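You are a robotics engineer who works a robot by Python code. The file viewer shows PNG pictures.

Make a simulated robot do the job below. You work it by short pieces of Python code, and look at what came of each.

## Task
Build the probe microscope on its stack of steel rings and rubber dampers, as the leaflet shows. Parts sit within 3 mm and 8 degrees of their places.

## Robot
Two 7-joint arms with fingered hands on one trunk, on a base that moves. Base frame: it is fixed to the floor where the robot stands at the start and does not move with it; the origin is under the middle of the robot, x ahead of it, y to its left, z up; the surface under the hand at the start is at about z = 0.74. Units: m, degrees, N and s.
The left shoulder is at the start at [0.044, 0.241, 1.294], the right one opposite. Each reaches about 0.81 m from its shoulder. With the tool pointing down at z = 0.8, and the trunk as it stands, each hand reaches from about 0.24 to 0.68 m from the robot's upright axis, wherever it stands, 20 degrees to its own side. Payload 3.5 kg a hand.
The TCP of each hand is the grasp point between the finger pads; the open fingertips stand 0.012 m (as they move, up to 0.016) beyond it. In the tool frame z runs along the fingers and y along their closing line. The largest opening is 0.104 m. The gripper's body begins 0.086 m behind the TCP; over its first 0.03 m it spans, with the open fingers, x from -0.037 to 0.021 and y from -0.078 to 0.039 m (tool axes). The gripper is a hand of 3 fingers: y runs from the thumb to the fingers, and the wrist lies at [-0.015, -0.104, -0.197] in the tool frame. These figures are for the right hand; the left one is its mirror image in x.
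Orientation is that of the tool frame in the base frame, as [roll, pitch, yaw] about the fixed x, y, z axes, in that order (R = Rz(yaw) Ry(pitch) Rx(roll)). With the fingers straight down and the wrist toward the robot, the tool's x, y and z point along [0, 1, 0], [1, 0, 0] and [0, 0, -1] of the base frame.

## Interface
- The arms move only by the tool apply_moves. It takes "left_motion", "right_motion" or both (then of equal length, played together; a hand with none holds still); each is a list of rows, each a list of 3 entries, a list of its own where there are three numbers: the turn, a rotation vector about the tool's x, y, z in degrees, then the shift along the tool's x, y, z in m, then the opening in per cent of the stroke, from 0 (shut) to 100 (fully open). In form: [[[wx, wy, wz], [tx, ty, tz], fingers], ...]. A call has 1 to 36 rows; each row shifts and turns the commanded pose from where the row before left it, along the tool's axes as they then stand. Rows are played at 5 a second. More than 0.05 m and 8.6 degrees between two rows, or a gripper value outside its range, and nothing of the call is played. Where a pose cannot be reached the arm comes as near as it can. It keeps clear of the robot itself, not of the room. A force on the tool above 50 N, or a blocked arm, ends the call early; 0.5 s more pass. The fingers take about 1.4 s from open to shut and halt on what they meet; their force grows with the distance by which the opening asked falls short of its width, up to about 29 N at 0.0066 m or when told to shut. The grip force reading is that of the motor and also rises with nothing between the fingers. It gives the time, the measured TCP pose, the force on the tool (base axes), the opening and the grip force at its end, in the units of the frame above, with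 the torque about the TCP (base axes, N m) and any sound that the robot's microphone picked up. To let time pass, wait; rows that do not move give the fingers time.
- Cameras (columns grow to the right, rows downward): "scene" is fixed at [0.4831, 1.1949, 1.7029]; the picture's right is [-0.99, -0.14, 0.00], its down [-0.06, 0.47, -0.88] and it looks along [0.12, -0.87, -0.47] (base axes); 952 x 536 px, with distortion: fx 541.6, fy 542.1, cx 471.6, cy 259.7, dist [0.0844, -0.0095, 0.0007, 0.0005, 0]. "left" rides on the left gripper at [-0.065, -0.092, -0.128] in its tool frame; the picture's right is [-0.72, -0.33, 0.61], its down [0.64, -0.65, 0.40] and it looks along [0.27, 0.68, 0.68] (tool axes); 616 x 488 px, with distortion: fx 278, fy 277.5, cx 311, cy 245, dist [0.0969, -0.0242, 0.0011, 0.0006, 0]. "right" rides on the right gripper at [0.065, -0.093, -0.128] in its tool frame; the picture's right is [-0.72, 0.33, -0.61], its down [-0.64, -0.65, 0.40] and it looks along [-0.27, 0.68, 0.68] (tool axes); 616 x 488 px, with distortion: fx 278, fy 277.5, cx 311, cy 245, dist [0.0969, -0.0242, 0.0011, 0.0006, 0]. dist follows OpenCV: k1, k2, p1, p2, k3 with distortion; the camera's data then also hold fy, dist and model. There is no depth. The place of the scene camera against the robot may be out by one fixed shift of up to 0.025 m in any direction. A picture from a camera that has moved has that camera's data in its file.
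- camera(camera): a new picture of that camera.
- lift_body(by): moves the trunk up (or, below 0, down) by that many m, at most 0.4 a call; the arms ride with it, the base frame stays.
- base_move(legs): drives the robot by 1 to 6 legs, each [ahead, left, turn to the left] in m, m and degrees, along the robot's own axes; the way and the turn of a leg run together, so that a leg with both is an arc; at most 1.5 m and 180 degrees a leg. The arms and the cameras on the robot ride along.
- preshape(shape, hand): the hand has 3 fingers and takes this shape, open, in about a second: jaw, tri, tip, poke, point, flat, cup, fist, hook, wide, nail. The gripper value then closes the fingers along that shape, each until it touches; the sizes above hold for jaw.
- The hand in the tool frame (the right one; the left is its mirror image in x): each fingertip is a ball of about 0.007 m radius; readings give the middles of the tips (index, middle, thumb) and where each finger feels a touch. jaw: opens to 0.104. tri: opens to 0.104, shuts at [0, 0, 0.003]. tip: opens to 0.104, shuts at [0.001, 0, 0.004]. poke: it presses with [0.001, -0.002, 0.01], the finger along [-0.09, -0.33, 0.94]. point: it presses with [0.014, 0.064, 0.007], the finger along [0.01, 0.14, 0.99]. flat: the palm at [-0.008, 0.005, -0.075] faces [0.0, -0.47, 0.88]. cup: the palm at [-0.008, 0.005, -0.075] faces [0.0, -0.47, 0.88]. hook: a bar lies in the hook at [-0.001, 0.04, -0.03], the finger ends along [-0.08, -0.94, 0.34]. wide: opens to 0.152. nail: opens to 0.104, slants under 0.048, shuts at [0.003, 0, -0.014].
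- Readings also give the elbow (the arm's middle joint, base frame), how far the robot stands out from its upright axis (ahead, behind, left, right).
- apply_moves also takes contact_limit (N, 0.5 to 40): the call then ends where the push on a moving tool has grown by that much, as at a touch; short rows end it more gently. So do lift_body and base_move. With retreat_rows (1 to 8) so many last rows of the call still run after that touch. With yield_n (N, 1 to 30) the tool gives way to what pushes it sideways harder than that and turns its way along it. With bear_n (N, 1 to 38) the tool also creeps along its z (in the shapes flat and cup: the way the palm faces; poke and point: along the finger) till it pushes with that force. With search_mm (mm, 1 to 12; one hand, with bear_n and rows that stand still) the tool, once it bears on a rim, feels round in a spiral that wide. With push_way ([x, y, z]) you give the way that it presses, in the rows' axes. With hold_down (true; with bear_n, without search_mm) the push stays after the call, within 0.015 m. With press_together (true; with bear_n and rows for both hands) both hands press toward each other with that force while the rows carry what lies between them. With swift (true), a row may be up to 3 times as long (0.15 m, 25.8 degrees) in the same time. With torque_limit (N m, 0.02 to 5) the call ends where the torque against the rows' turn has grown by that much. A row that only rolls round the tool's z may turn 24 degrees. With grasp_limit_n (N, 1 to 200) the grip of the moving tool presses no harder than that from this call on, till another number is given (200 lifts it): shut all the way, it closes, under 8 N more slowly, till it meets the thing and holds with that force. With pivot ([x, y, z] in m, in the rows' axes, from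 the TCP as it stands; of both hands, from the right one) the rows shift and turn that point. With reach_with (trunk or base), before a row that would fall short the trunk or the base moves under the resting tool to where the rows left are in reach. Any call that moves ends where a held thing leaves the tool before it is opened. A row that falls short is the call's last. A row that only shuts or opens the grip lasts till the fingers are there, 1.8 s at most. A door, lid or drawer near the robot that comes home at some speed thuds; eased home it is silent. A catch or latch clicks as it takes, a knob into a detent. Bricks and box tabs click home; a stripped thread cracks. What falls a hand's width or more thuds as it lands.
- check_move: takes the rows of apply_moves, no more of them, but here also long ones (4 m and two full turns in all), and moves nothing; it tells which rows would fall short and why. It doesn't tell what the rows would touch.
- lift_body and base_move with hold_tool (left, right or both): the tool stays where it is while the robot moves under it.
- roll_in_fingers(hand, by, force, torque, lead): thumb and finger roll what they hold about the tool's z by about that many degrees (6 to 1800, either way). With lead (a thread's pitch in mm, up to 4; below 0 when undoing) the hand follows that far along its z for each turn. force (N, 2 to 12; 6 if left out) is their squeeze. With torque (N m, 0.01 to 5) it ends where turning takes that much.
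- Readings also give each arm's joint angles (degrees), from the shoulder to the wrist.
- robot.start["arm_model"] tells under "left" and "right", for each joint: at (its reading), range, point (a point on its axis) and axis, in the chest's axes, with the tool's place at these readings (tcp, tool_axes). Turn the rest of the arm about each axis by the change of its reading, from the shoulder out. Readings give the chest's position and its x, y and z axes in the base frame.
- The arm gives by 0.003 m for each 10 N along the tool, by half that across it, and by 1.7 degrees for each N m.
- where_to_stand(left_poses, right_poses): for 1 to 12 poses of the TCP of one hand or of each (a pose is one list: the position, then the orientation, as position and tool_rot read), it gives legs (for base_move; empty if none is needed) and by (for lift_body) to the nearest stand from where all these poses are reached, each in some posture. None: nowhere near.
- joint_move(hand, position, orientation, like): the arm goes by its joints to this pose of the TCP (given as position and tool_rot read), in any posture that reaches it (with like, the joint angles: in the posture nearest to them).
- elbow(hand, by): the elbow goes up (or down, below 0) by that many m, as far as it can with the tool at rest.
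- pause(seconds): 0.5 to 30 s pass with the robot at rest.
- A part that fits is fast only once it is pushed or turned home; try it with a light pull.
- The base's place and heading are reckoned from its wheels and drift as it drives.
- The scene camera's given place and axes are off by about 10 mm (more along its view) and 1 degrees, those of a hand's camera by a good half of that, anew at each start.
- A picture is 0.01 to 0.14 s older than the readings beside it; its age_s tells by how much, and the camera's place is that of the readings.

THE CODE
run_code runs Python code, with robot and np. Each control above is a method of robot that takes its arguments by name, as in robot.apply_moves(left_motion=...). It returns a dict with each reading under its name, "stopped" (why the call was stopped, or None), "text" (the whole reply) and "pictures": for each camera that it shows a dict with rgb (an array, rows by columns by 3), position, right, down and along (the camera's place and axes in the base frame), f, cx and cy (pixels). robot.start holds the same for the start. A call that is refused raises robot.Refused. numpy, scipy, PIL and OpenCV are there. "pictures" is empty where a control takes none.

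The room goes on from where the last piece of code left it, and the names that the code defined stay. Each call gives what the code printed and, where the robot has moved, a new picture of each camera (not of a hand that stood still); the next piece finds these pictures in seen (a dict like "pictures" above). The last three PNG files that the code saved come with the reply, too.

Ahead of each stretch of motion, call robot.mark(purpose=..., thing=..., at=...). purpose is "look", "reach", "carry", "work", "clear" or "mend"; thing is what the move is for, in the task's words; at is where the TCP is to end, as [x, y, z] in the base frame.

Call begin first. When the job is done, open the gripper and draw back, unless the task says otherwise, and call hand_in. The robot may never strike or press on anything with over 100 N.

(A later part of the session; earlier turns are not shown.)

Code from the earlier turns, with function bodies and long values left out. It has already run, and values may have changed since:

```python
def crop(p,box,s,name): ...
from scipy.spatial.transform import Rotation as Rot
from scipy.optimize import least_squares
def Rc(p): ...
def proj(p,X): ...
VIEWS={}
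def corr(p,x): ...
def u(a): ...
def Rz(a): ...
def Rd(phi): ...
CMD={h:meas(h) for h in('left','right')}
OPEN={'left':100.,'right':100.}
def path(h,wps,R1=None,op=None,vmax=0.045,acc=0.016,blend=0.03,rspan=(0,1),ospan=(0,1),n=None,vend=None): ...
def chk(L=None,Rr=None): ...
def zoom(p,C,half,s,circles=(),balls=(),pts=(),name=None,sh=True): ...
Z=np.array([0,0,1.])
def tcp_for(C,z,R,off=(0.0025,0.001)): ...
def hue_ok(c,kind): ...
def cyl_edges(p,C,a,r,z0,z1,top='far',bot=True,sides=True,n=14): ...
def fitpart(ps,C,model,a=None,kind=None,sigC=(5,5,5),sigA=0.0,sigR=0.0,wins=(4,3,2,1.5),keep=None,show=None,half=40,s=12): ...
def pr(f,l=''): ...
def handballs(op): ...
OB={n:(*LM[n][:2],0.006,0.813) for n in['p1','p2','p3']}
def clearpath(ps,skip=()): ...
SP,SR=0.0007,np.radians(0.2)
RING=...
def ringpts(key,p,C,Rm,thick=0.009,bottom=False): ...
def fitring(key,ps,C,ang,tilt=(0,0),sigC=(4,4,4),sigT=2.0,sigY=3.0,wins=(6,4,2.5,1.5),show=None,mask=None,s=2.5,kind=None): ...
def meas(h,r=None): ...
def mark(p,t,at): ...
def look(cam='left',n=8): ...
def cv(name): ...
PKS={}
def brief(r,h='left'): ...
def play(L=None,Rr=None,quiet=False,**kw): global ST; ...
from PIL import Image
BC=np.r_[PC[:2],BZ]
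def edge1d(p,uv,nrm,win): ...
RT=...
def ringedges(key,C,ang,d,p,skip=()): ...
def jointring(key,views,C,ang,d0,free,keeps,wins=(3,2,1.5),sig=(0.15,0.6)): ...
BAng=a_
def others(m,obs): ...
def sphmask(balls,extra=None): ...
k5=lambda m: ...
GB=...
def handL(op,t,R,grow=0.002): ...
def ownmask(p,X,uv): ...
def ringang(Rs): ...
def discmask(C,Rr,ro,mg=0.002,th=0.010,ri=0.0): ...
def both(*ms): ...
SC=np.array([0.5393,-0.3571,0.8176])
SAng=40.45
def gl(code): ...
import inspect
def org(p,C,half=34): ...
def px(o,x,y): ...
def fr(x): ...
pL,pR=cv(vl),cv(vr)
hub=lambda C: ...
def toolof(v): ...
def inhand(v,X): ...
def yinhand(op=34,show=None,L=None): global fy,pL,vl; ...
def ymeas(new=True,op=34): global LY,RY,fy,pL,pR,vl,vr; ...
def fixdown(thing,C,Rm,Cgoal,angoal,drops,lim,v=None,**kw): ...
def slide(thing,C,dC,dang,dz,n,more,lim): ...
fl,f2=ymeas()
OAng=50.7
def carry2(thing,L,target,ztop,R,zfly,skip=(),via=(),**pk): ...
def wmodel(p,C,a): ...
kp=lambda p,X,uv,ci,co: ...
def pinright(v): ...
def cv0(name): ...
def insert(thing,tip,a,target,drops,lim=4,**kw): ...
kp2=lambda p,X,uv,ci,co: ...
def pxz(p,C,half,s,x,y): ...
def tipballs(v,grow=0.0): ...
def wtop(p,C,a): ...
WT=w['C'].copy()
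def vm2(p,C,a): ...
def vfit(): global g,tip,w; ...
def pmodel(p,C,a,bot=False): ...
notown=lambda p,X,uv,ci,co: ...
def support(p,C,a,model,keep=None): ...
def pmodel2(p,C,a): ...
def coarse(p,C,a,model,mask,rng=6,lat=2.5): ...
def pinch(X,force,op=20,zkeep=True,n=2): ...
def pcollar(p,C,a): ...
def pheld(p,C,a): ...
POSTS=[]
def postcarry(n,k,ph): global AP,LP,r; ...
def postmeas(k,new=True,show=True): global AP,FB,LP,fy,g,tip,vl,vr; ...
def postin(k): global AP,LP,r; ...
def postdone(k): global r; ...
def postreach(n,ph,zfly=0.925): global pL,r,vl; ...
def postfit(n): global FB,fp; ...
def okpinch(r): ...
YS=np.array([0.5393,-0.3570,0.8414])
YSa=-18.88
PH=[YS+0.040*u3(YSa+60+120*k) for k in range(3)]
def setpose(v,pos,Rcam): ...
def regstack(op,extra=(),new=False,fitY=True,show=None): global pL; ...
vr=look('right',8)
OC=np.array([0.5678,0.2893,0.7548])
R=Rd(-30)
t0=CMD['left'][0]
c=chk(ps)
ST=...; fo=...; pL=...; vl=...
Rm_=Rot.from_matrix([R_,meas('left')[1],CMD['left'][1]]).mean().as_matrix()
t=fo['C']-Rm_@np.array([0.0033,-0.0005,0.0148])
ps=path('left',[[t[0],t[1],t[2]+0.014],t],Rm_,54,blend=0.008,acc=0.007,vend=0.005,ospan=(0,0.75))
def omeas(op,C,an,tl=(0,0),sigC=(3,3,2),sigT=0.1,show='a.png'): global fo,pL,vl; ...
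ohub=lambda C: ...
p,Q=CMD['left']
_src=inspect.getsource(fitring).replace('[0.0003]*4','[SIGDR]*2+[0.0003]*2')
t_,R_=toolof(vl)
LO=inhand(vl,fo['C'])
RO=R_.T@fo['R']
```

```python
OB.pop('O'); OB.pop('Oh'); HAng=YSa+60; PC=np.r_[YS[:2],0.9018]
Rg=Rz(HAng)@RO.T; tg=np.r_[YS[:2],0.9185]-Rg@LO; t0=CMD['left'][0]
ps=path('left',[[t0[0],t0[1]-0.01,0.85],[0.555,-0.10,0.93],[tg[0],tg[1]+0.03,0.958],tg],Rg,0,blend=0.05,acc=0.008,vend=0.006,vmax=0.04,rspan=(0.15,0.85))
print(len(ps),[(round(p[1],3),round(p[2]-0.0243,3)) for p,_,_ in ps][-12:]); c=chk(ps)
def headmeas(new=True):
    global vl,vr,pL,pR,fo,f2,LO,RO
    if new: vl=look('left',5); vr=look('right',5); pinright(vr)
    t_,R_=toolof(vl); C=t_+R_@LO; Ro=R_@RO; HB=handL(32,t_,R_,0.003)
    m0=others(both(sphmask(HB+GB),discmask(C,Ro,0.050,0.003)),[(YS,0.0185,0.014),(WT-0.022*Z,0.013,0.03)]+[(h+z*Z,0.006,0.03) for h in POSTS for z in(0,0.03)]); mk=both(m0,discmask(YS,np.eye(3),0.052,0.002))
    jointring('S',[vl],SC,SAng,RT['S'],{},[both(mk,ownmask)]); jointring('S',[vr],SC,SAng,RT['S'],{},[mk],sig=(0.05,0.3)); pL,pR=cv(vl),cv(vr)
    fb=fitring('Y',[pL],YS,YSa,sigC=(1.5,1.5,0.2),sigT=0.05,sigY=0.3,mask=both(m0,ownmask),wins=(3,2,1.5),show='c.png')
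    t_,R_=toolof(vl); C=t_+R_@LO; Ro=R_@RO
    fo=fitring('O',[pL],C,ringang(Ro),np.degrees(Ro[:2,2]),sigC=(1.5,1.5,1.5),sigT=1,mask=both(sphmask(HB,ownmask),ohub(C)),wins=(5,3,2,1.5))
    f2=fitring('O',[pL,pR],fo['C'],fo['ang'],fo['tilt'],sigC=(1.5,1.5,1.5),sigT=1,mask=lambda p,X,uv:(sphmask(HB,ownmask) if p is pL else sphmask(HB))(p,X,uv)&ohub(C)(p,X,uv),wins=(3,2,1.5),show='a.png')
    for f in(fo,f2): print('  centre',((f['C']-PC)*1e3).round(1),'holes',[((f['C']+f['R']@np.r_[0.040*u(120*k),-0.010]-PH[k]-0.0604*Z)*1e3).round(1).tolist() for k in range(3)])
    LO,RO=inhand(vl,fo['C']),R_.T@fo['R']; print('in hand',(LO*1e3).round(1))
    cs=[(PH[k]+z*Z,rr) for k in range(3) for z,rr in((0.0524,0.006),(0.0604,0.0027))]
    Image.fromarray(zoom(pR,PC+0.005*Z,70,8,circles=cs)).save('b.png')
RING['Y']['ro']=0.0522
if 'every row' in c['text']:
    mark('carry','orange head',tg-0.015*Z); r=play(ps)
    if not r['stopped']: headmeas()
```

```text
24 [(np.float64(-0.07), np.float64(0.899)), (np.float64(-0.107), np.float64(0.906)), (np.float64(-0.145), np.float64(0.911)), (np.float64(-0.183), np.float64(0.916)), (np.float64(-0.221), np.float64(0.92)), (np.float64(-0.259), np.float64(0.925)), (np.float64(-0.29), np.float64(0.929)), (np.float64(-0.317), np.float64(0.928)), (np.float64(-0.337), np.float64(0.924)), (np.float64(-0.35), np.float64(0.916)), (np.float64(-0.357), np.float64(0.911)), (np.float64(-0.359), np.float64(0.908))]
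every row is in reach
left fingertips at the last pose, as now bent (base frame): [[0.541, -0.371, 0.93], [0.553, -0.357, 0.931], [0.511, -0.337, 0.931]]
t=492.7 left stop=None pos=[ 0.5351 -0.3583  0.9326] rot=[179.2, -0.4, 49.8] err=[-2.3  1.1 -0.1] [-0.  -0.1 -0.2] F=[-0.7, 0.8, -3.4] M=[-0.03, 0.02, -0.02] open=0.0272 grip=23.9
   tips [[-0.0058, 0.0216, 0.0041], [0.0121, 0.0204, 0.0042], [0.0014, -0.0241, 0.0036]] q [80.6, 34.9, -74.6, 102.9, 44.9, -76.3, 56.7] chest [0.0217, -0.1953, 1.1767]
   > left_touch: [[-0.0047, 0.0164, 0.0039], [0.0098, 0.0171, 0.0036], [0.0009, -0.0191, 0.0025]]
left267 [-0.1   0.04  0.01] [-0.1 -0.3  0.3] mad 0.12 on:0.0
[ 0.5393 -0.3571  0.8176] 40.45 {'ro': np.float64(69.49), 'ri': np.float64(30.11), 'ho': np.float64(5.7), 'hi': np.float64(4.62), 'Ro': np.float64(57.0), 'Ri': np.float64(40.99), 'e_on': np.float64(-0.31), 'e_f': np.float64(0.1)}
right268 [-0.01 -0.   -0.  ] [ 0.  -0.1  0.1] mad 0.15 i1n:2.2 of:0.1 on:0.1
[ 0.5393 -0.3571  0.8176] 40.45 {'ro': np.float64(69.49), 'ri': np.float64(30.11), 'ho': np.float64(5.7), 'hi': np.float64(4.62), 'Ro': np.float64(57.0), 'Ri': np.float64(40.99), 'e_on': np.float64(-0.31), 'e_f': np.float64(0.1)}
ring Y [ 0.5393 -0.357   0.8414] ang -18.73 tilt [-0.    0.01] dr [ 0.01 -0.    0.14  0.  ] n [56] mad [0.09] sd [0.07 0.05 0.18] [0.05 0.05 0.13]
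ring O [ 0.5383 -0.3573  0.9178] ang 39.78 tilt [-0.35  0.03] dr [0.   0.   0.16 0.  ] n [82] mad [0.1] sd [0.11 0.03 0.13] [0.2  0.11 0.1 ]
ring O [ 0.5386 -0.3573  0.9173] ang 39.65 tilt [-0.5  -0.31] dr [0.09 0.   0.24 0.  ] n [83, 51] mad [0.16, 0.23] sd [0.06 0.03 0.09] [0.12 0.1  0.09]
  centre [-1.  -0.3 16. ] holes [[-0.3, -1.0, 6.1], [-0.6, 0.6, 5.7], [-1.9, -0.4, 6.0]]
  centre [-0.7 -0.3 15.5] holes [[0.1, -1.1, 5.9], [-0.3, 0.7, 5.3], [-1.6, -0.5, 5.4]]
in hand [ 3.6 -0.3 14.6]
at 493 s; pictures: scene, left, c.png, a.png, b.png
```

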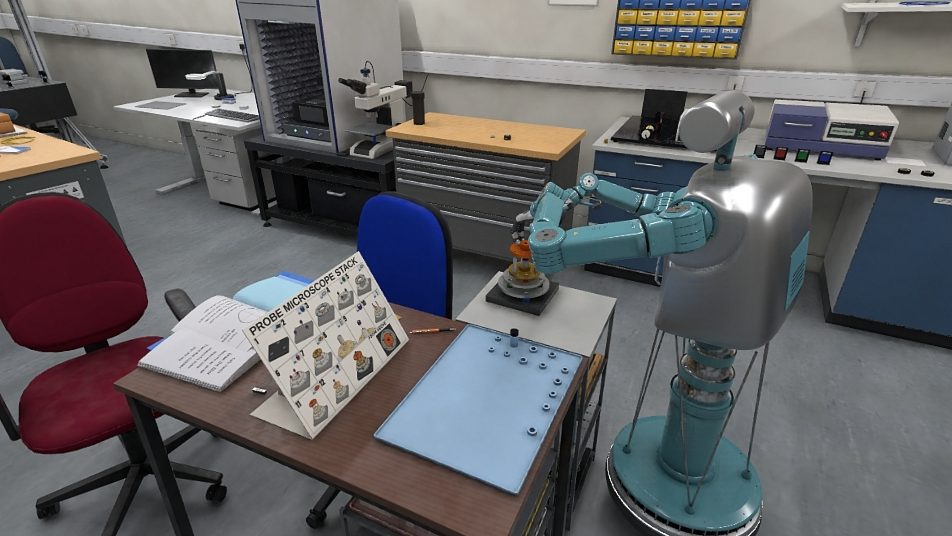

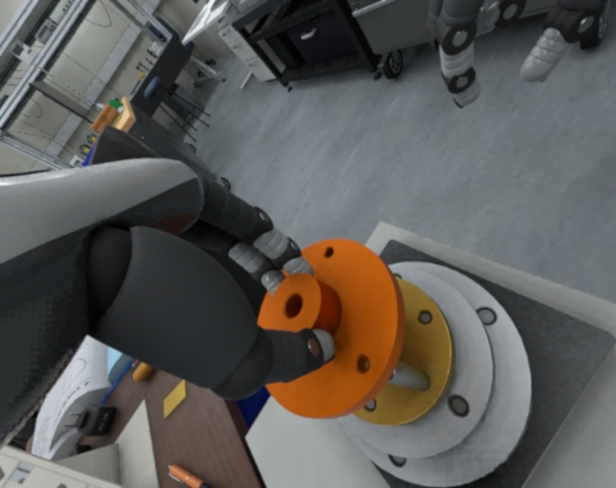

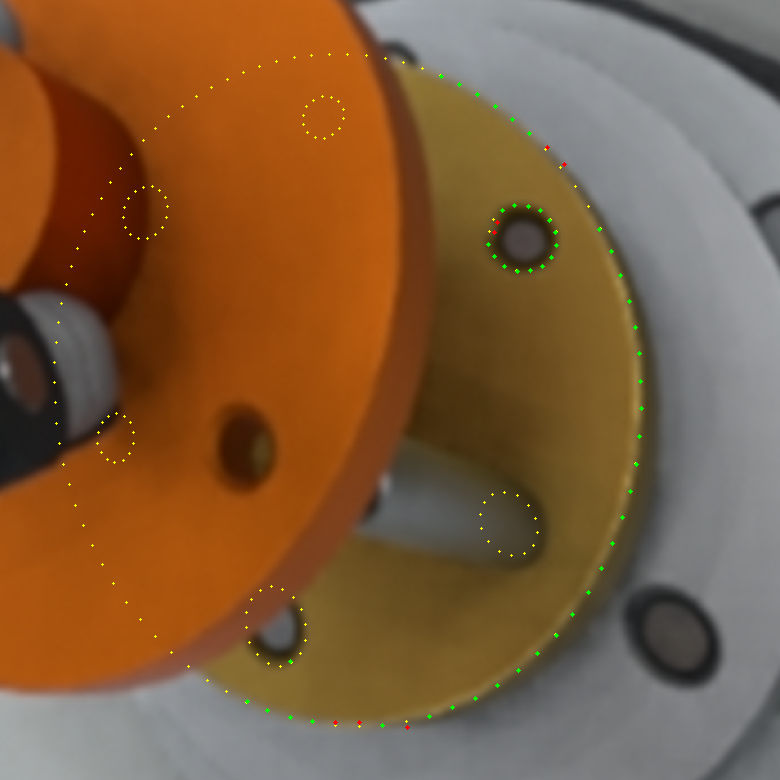

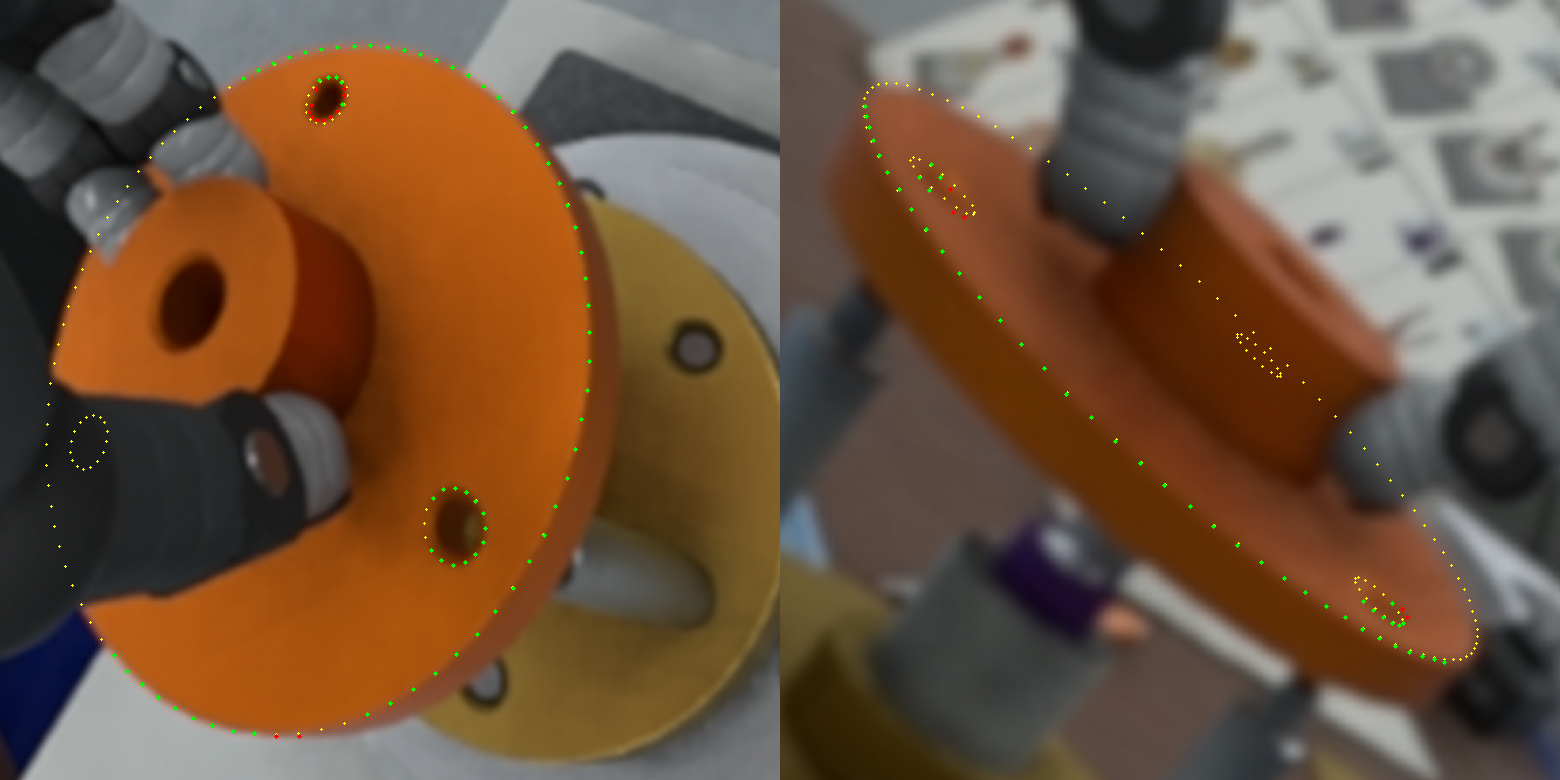

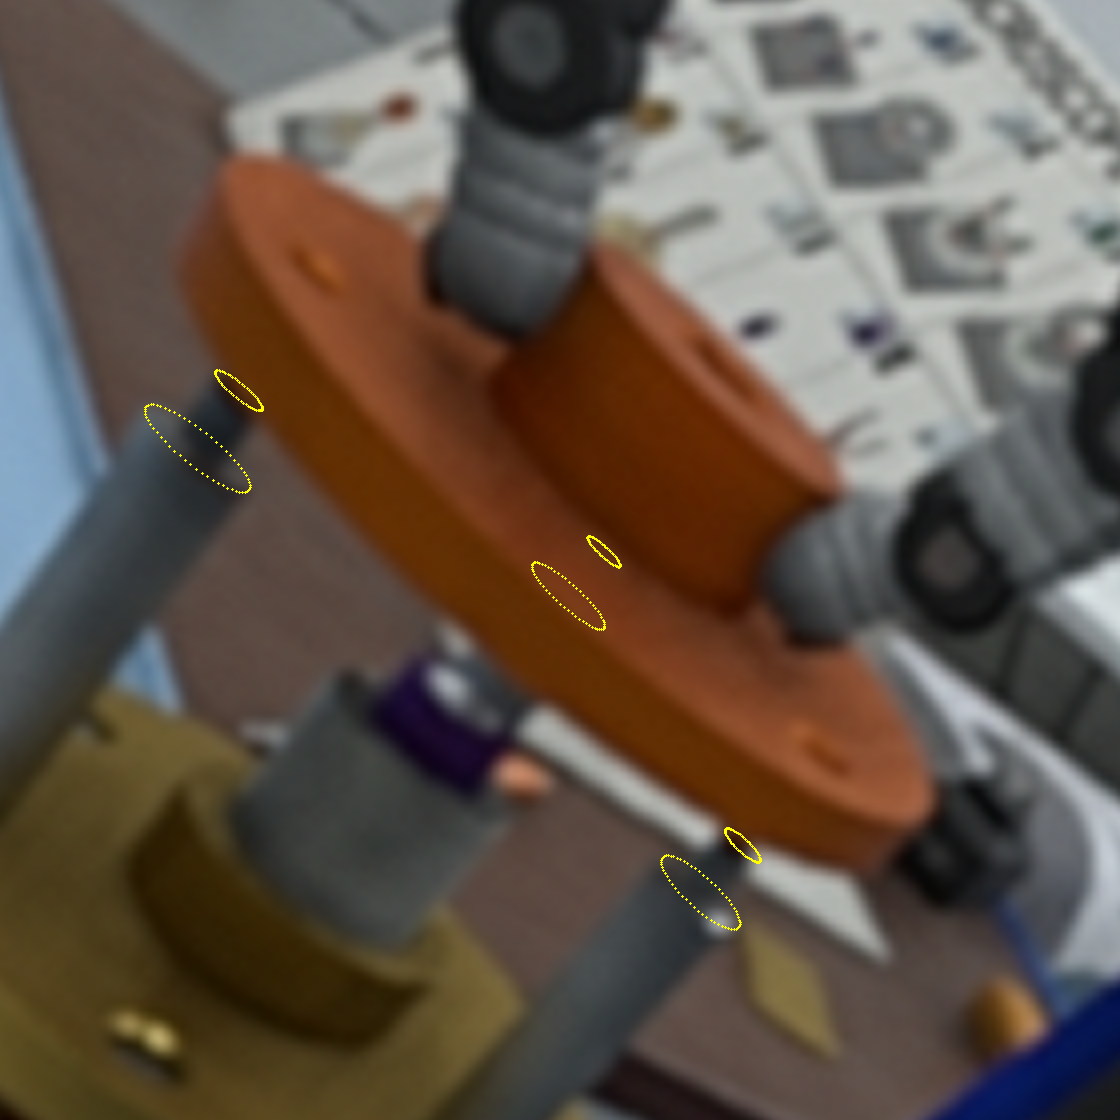

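```python
HAng=41.2
def headmove(drops,lim):
    global r
    t_,R_=toolof(vl); CMD['left']=(t_,Rot.from_matrix([R_,CMD['left'][1]]).mean().as_matrix())
    Cm=(fo['C']+f2['C'])/2; Rm=Rot.from_matrix([fo['R'],f2['R']]).mean().as_matrix()
    r=fixdown('orange head',Cm,Rm,PC,HAng,drops,lim); headmeas()
headmove([0.001,0.003,0.0043],2.5)
```

```text
t=493.7 left stop=None pos=[ 0.5365 -0.3586  0.9293] rot=[179.4, 0.1, 51.2] err=[-0.4  1.2  1.2] [-0.   0.1 -0.1] F=[0.7, -0.4, -3.3] M=[-0.02, 0.04, -0.02] open=0.0272 grip=23.9
   tips [[-0.0058, 0.0216, 0.0041], [0.0121, 0.0204, 0.0042], [0.0014, -0.0241, 0.0036]] q [81.2, 35.0, -75.7, 102.6, 45.1, -76.2, 58.7] chest [0.022, -0.1947, 1.1756]
   > left_touch: [[-0.0052, 0.0173, 0.0027], [0.0099, 0.0168, 0.004], [0.0012, -0.0181, 0.0028]]
left269 [-0.25  0.23 -0.01] [-0.7 -0.7  1. ] mad 0.13 on:0.1
[ 0.5393 -0.3571  0.8176] 40.45 {'ro': np.float64(69.49), 'ri': np.float64(30.11), 'ho': np.float64(5.7), 'hi': np.float64(4.62), 'Ro': np.float64(57.0), 'Ri': np.float64(40.99), 'e_on': np.float64(-0.31), 'e_f': np.float64(0.1)}
right270 [-0.01  0.   -0.01] [-0.  -0.1  0.1] mad 0.15 i1n:1.8 of:0.1 on:0.1
[ 0.5393 -0.3571  0.8176] 40.45 {'ro': np.float64(69.49), 'ri': np.float64(30.11), 'ho': np.float64(5.7), 'hi': np.float64(4.62), 'Ro': np.float64(57.0), 'Ri': np.float64(40.99), 'e_on': np.float64(-0.31), 'e_f': np.float64(0.1)}
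ring Y [ 0.5393 -0.3569  0.8416] ang -18.57 tilt [0.01 0.01] dr [0.02 0.   0.05 0.  ] n [54] mad [0.14] sd [0.07 0.05 0.18] [0.05 0.05 0.15]
ring O [ 0.5387 -0.356   0.9167] ang 41.21 tilt [-0.04  0.18] dr [-0.   0.   0.1  0. ] n [79] mad [0.09] sd [0.11 0.03 0.13] [0.2  0.12 0.1 ]
ring O [ 0.5404 -0.3569  0.9144] ang 40.9 tilt [-0.58  0.  ] dr [ 0.04  0.   -0.27  0.  ] n [75, 54] mad [0.3, 0.2] sd [0.07 0.06 0.13] [0.15 0.15 0.13]
  centre [-0.6  1.  14.9] holes [[-0.6, 1.0, 4.8], [-0.6, 0.9, 4.8], [-0.5, 0.9, 5.0]]
  centre [ 1.1  0.1 12.6] holes [[1.3, -0.0, 2.9], [1.2, 0.2, 2.2], [1.0, 0.1, 2.6]]
in hand [ 3.5 -0.4 14.6]
at 494 s; pictures: scene, left, c.png, a.png, b.png
```

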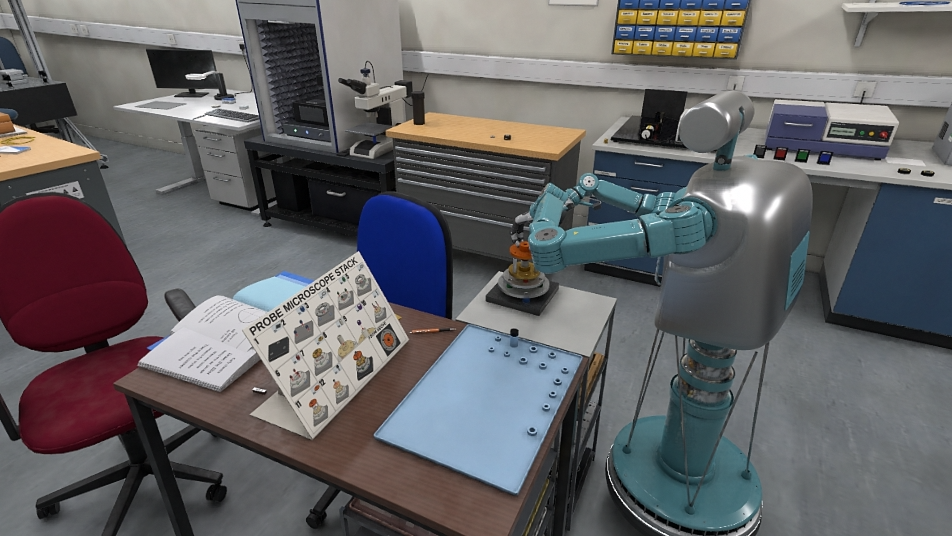

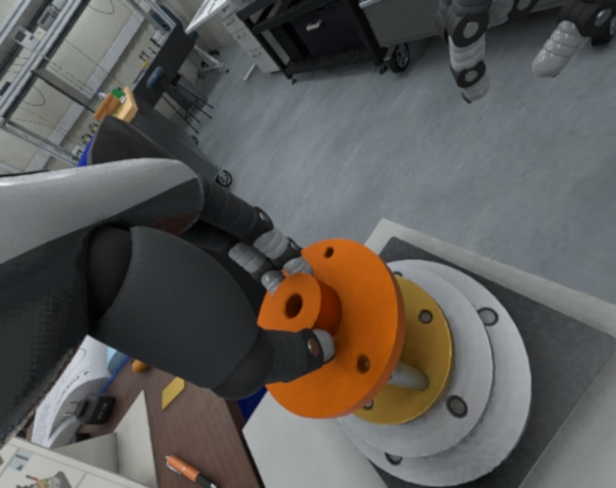

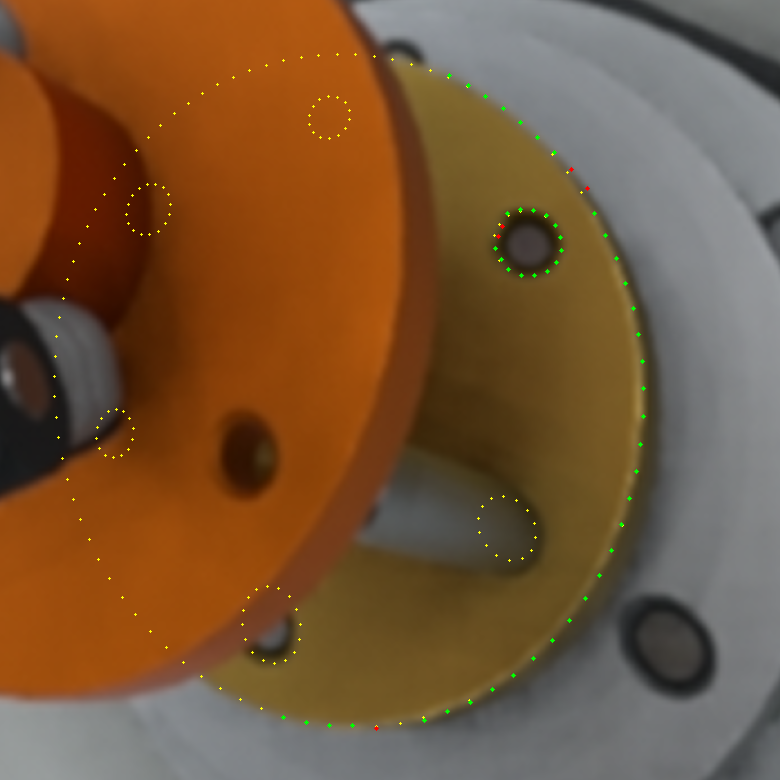

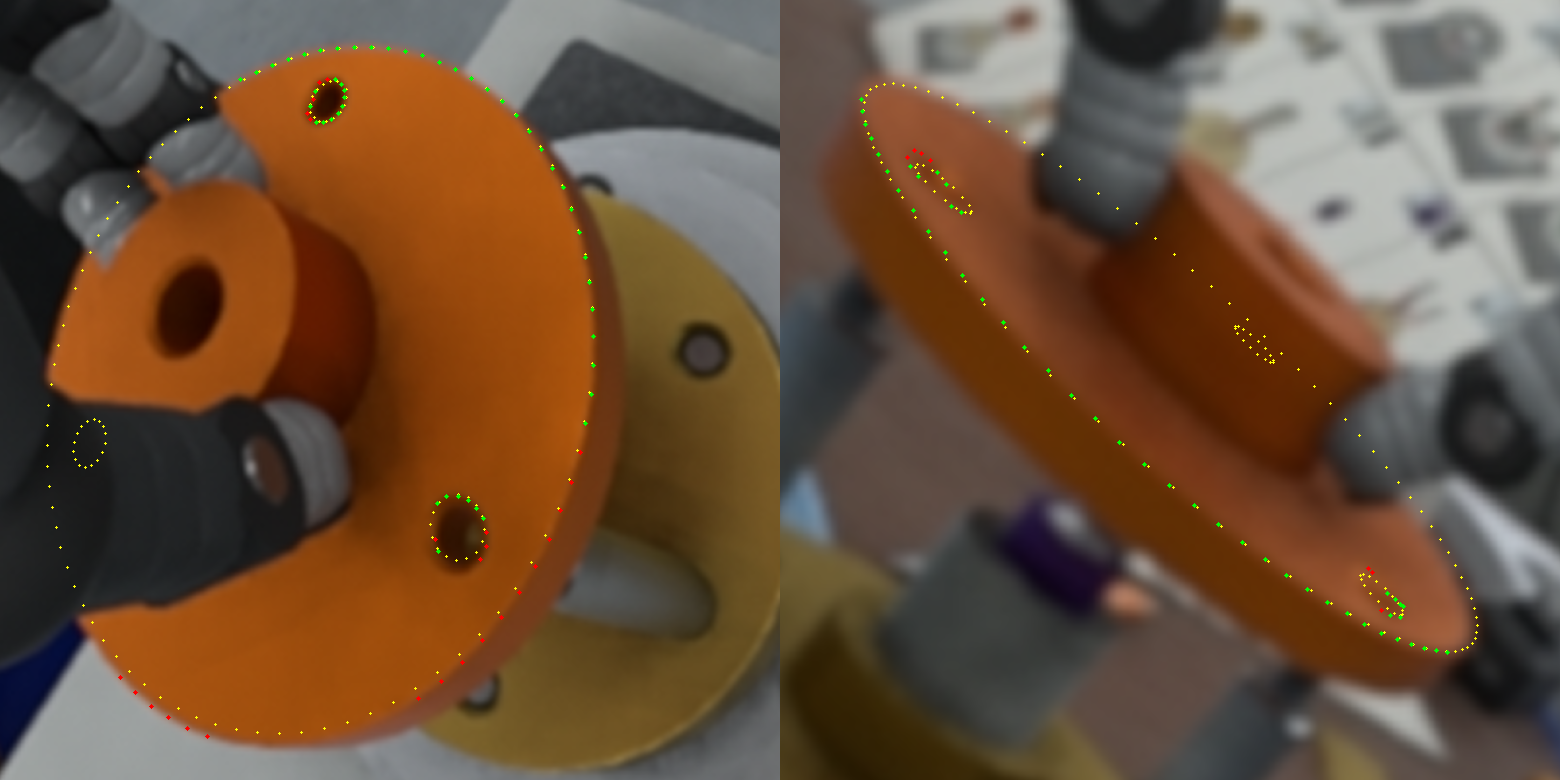

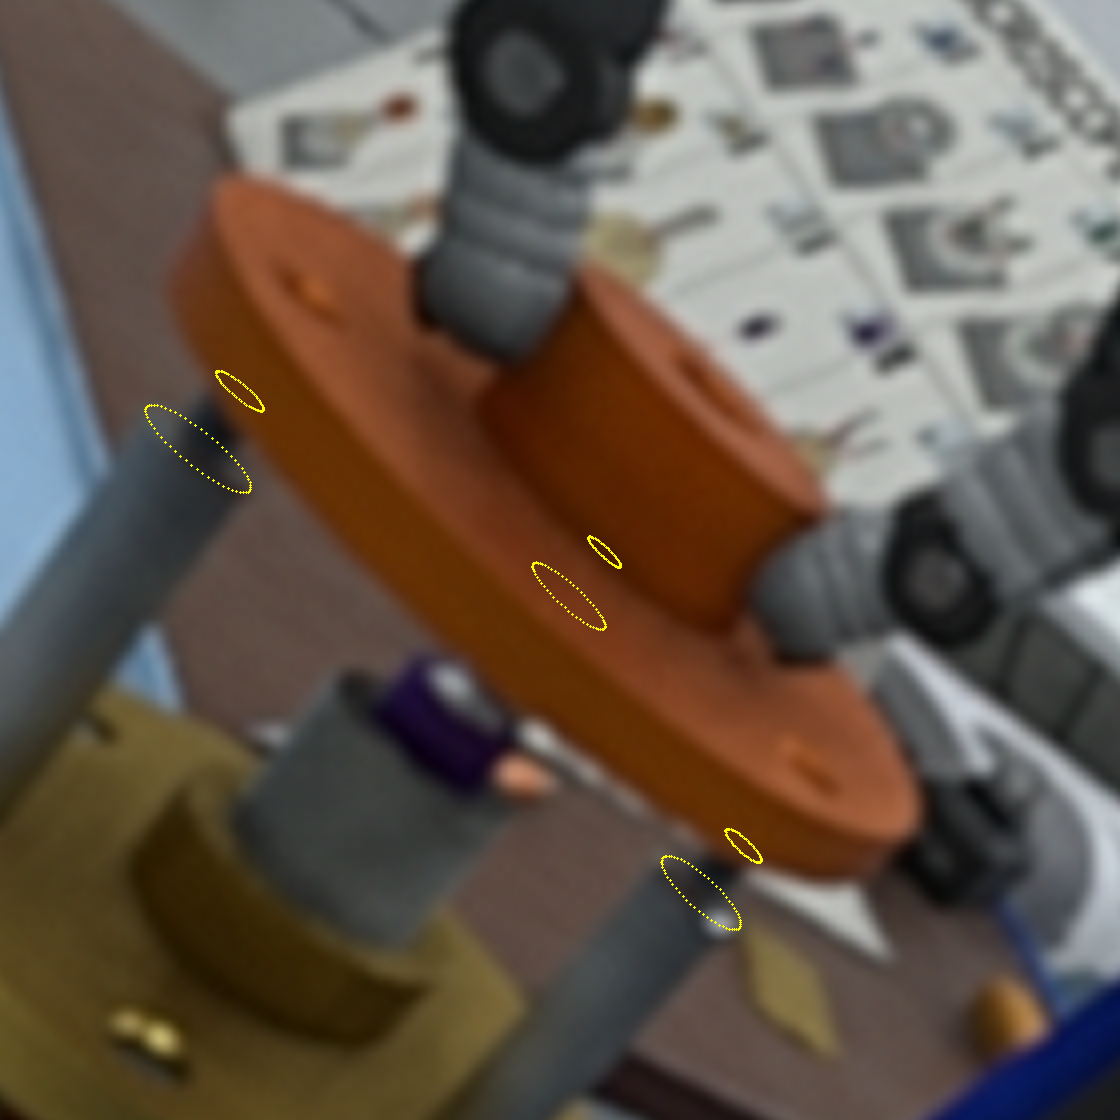

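```python
def joint(C,Ro,op=32,wins=(3,2,1.5,1.2),show='a.png',key='O',hubm=None):
    """left camera pose and head pose from the stack's and the head's edges in both pictures"""
    V=VIEWS[vl]; base=cv0(vl); pR=cv(vr); t_,R_=toolof(vl); HB=handL(op,t_,R_,0.003)
    # the tool reading is a second, independent sample of the camera's place
    d0=V.pop('d',None); ta,Ra=toolof(vl); tm,Rm_=meas('left'); V['d']=d0 if d0 is not None else np.zeros(6)
    x0=np.r_[np.zeros(3),Rc(base)@(tm-ta)/2,np.zeros(6)]; x=np.r_[V['d'],np.zeros(6)]
    sg=np.r_[[np.radians(0.10)]*3,[0.0012]*3,[0.003]*3,[np.radians(1.5)]*3]
    head=lambda x:(C+x[6:9],Rot.from_rotvec(x[9:12]).as_matrix()@Ro)
    m0=others(both(sphmask(HB+GB),discmask(C,Ro,0.050,0.003),ownmask),[(YS,0.0185,0.014),(WT-0.022*Z,0.013,0.03)]+[(h+z*Z,0.006,0.03) for h in POSTS for z in(0,0.03)])
    mS=both(m0,discmask(YS,np.eye(3),0.052,0.002)); mB=both(mS,discmask(SC,np.eye(3),0.069,0.002))
    for win in wins:
        pl=corr(base,x[:6]); D=[]
        def add(tag,p,X,U,a,mask,w,kind=None,loc=None,sgn=None):
            uv=proj(p,X); t=proj(p,X+np.cross(a,U)*1e-4)-uv; t/=np.linalg.norm(t,axis=1)[:,None]; nr=np.c_[-t[:,1],t[:,0]]; nr*=np.sign(((proj(p,X+U*1e-4)-uv)*nr).sum(1))[:,None]
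            if sgn is not None: nr*=sgn[:,None]
            off,ok,ci,co=edge1d(p,uv,nr,win); ok&=mask(p,X,uv)&(np.abs(ci-co).max(1)>9)
            if kind: ok&=hue_ok(ci,kind)
            if sgn is not None: ok&=(sgn>0)|(ci.mean(1)>co.mean(1)+8)
            if ok.any(): D.append((tag,p is pR,(X if loc is None else loc)[ok],(uv+nr*off[:,None])[ok],nr[ok],(w*np.ones(len(X)))[ok],loc is not None))
        for k,Cc,an,m in(('S',SC,SAng,mS),('B',BC,BAng,mB)):
            X,U,s,w,tag=ringedges(k,Cc,an,RT[k],pl); sel=np.array([t[0]!='c' for t in tag]); add(k,pl,X[sel],U[sel],Z,m,w[sel]*0.8)
        E=ringpts('Y',pl,YS,Rz(YSa)); E=E[E[:,5]<3]; Q=Rz(YSa); U=np.c_[E[:,3:5],0*E[:,0]]; add('Y',pl,YS+(E[:,:3]+U*(E[:,5:6]==2)*0.0002)@Q.T,U@Q.T,Z,m0,0.8,'y',sgn=np.where(E[:,5]>0,-1,1))
        Ch,Rh=head(x); E=ringpts(key,pl,Ch,Rh); U=np.c_[E[:,3:5],0*E[:,0]]
        for p,m in((pl,both(sphmask(HB,ownmask),ohub(Ch))),(pR,both(sphmask(HB),ohub(Ch)))):
            sel=np.ones(len(E),bool) if p is pl else E[:,5]==0; L=E[sel,:3]
            add('O'+('R' if p is pR else 'L'),p,Ch+L@Rh.T,U[sel]@Rh.T,Rh[:,2],m,np.where(E[sel,5]>0,0.7,1.0),'o',loc=L,sgn=np.where(E[sel,5]>0,-1,1))
        az=np.arctan2(*(Rh.T@(pR['position']-Ch))[1::-1]); A_=az+np.radians(np.linspace(-78,78,30)); U=np.c_[np.cos(A_),np.sin(A_),0*A_]; L=U*0.0498+[0,0,-0.0099]
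        add('Ob',pR,Ch+L@Rh.T,U@Rh.T,Rh[:,2],lambda p,X,uv:np.ones(len(X),bool),0.7,'o',loc=L)
        def res(x):
            pl=corr(base,x[:6]); Ch,Rh=head(x); return [((proj(pR if isR else pl,Ch+X@Rh.T if isloc else X)-m)*nr).sum(1) for tag,isR,X,m,nr,w,isloc in D]
        def f(x):
            r=np.concatenate(res(x))/0.35; return np.r_[np.concatenate([d[5] for d in D])*r/np.sqrt(np.sqrt(1+(r/(win*0.8))**2)*np.sqrt(1+(r/(win*2))**2)),(x-x0)/sg]
        o=least_squares(f,x,x_scale=sg); x=o.x
    V['d']=x[:6]; Ch,Rh=head(x); sd=np.sqrt(np.diag(np.linalg.inv(o.jac.T@o.jac)))
    print('cam',np.degrees(x[:3]).round(2),(x[3:6]*1e3).round(1),[(d[0],len(e),float(np.median(abs(e)).round(2))) for d,e in zip(D,res(x))])
    print('centre',((Ch-PC)*1e3).round(2),'ang',ringang(Rh).round(2),'lean',np.degrees(Rh[:2,2]).round(2),'sd',(sd[6:9]*1e3).round(2),np.degrees(sd[9:]).round(2),'in hand',(inhand(vl,Ch)*1e3).round(1))
    return dict(C=Ch,R=Rh)
J=joint(np.array([0.5395,-0.3567,0.914]),fo['R'])
v2,w2=vl,vr; vl,vr='left267','right268'; _ST=ST
J0=joint(np.array([0.5385,-0.3573,0.9175]),Rz(39.7)); vl,vr=v2,w2
```

```text
cam [ 0.06 -0.02 -0.07] [-0.4 -1.1  3.6] [('S', 23, 0.17), ('B', 35, 0.13), ('Y', 53, 0.11), ('OL', 81, 0.11), ('OR', 37, 0.07), ('Ob', 23, 0.53)]
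centre [ 0.41  0.43 12.4 ] ang 41.28 lean [ 0.16 -0.21] sd [0.13 0.11 0.14] [0.12 0.15 0.2 ] in hand [ 3.6 -0.3 14.6]
cam [ 0.06 -0.06 -0.05] [-0.2 -0.7  1.1] [('S', 24, 0.19), ('B', 33, 0.13), ('Y', 56, 0.13), ('OL', 82, 0.11), ('OR', 36, 0.1), ('Ob', 27, 0.53)]
centre [-0.67 -0.49 15.36] ang 39.84 lean [-0.21 -0.24] sd [0.14 0.12 0.16] [0.13 0.17 0.21] in hand [ 3.5 -0.3 14.7]
at 494 s; pictures: none, as the robot has not moved
```

```python
def headdown(J,drops,lim,k=0.8):
    global r,vl,vr,LO,RO
    t_,R_=toolof(vl); LO,RO=inhand(vl,J['C']),R_.T@J['R']; CMD['left']=(t_,Rot.from_matrix([R_,CMD['left'][1]]).mean().as_matrix())
    r=fixdown('orange head',J['C'],Rz(ringang(J['R'])),J['C']+(PC-J['C'])*k,HAng,drops,lim)
    vl=look('left',5); vr=look('right',5); pinright(vr); t_,R_=toolof(vl)
    J=joint(t_+R_@LO,R_@RO,wins=(5,3,2,1.5,1.2))
    Image.fromarray(np.hstack([zoom(cv(vl),J['C'],100,4.5),zoom(cv(vr),PC,75,6,circles=[(PH[k]+0.0524*Z,0.006) for k in range(3)])])).save('b.png'); return J
J=headdown(J,[0.001,0.0025,0.0042,0.0065,0.009,0.0115,0.0135],3.0)
```

```text
t=495.8 left stop=stopped in row 7 (left hand): the force on the tool changed by as much as was asked; the commanded pose now lies on the row's line, as far along as the tool got pos=[ 0.5375 -0.3601  0.9186] rot=[179.4, 0.1, 51.2] err=[ 0.2 -0.4  3.3] [-0.1  0.1 -0. ] F=[0.1, 0.3, -2.4] M=[-0.03, -0.01, -0.01] open=0.0272 grip=24.0
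   tips [[-0.0058, 0.0216, 0.0041], [0.0121, 0.0204, 0.0042], [0.0006, -0.0244, 0.0037]] q [80.1, 34.7, -76.1, 102.1, 43.9, -75.3, 58.9] chest [0.0219, -0.1946, 1.1756]
   > left_touch: [[-0.0048, 0.0167, 0.0031], [0.0096, 0.0167, 0.0036], [-0.0002, -0.0188, 0.0027]]
cam [ 0.05 -0.04 -0.09] [ 0.3 -2.3  1.8] [('S', 24, 0.16), ('B', 33, 0.18), ('Y', 50, 0.17), ('OL', 73, 0.1), ('OR', 56, 0.12), ('Ob', 25, 0.41)]
centre [ 0.19 -0.39  2.02] ang 41.48 lean [-0.1  -0.12] sd [0.1 0.1 0.1] [0.1  0.12 0.21] in hand [ 3.5 -0.3 14.6]
at 496 s; pictures: scene, left, b.png
```

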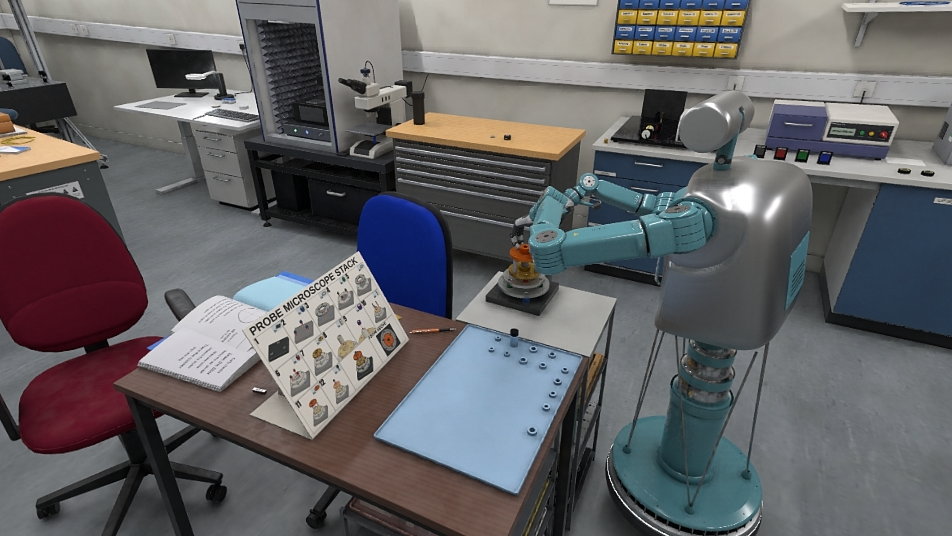

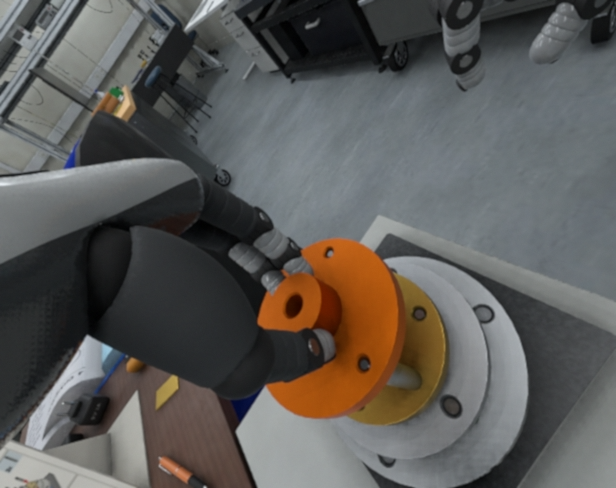

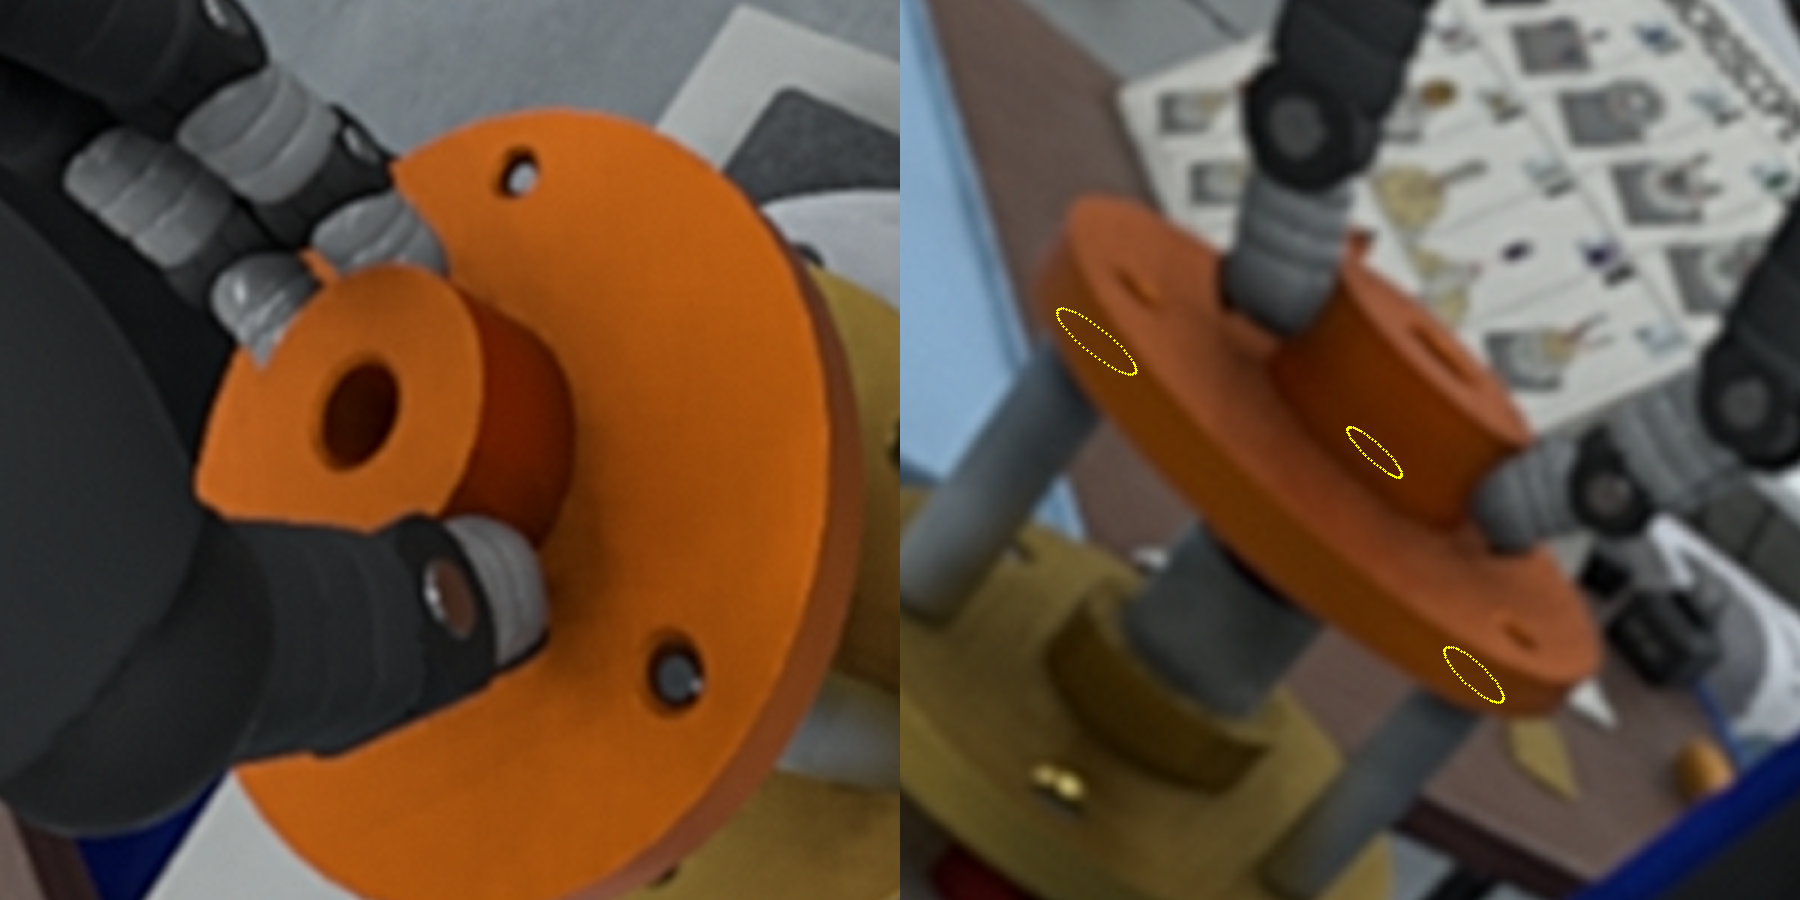

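```python
HC=J['C'].copy(); K=np.array([0.5465,-0.0705,0.795]); ims=[]
for v in('left246','left252','left257'):
    p=cv(v)
    best=None
    for rr in(0.011,0.012,0.013):
        km_=lambda p,C,a,rr=rr:cyl_edges(p,C,a,rr,-0.0115,-0.0003,top='far',sides=4)
        f=fitpart([p],K,km_,sigC=(3,3,0.7),sigR=0.6,keep=lambda p,X,uv,ci,co:(ci.mean(1)<50)&(co.mean(1)>60),wins=(7,4,2,1.5)); 
        if best is None or f['mad']<best[0]['mad']: best=(f,rr)
    f,rr=best; pr(f,v+' r=%.4f'%(rr+f['dr'])); ims.append(zoom(p,f['C']-0.015*Z,60,5,circles=[(f['C'],rr+f['dr']),(f['C']-0.012*Z,rr+f['dr']),(np.r_[f['C'][:2],0.745],0.0105)]))
Image.fromarray(np.clip(255*(np.hstack(ims)/255.)**0.7,0,255).astype(np.uint8)).save('a.png')
crop(VIEWS['left219']['p'],(40,0,330,170),5,'b.png')
```

```text
left246 r=0.0119 [ 0.5463 -0.0709  0.7953] tilt [-0.  0.] dr -0.06 n [32] mad 0.2 sd [0.34 0.18 0.68] [0. 0.]
left252 r=0.0120 [ 0.5466 -0.0715  0.7953] tilt [0. 0.] dr -1.03 n [35] mad 0.16 sd [0.26 0.32 0.67] [0. 0.]
left257 r=0.0119 [ 0.5451 -0.0705  0.7953] tilt [-0.  0.] dr 0.91 n [32] mad 0.13 sd [0.51 0.36 0.68] [0. 0.]
at 496 s; pictures: a.png, b.png
```

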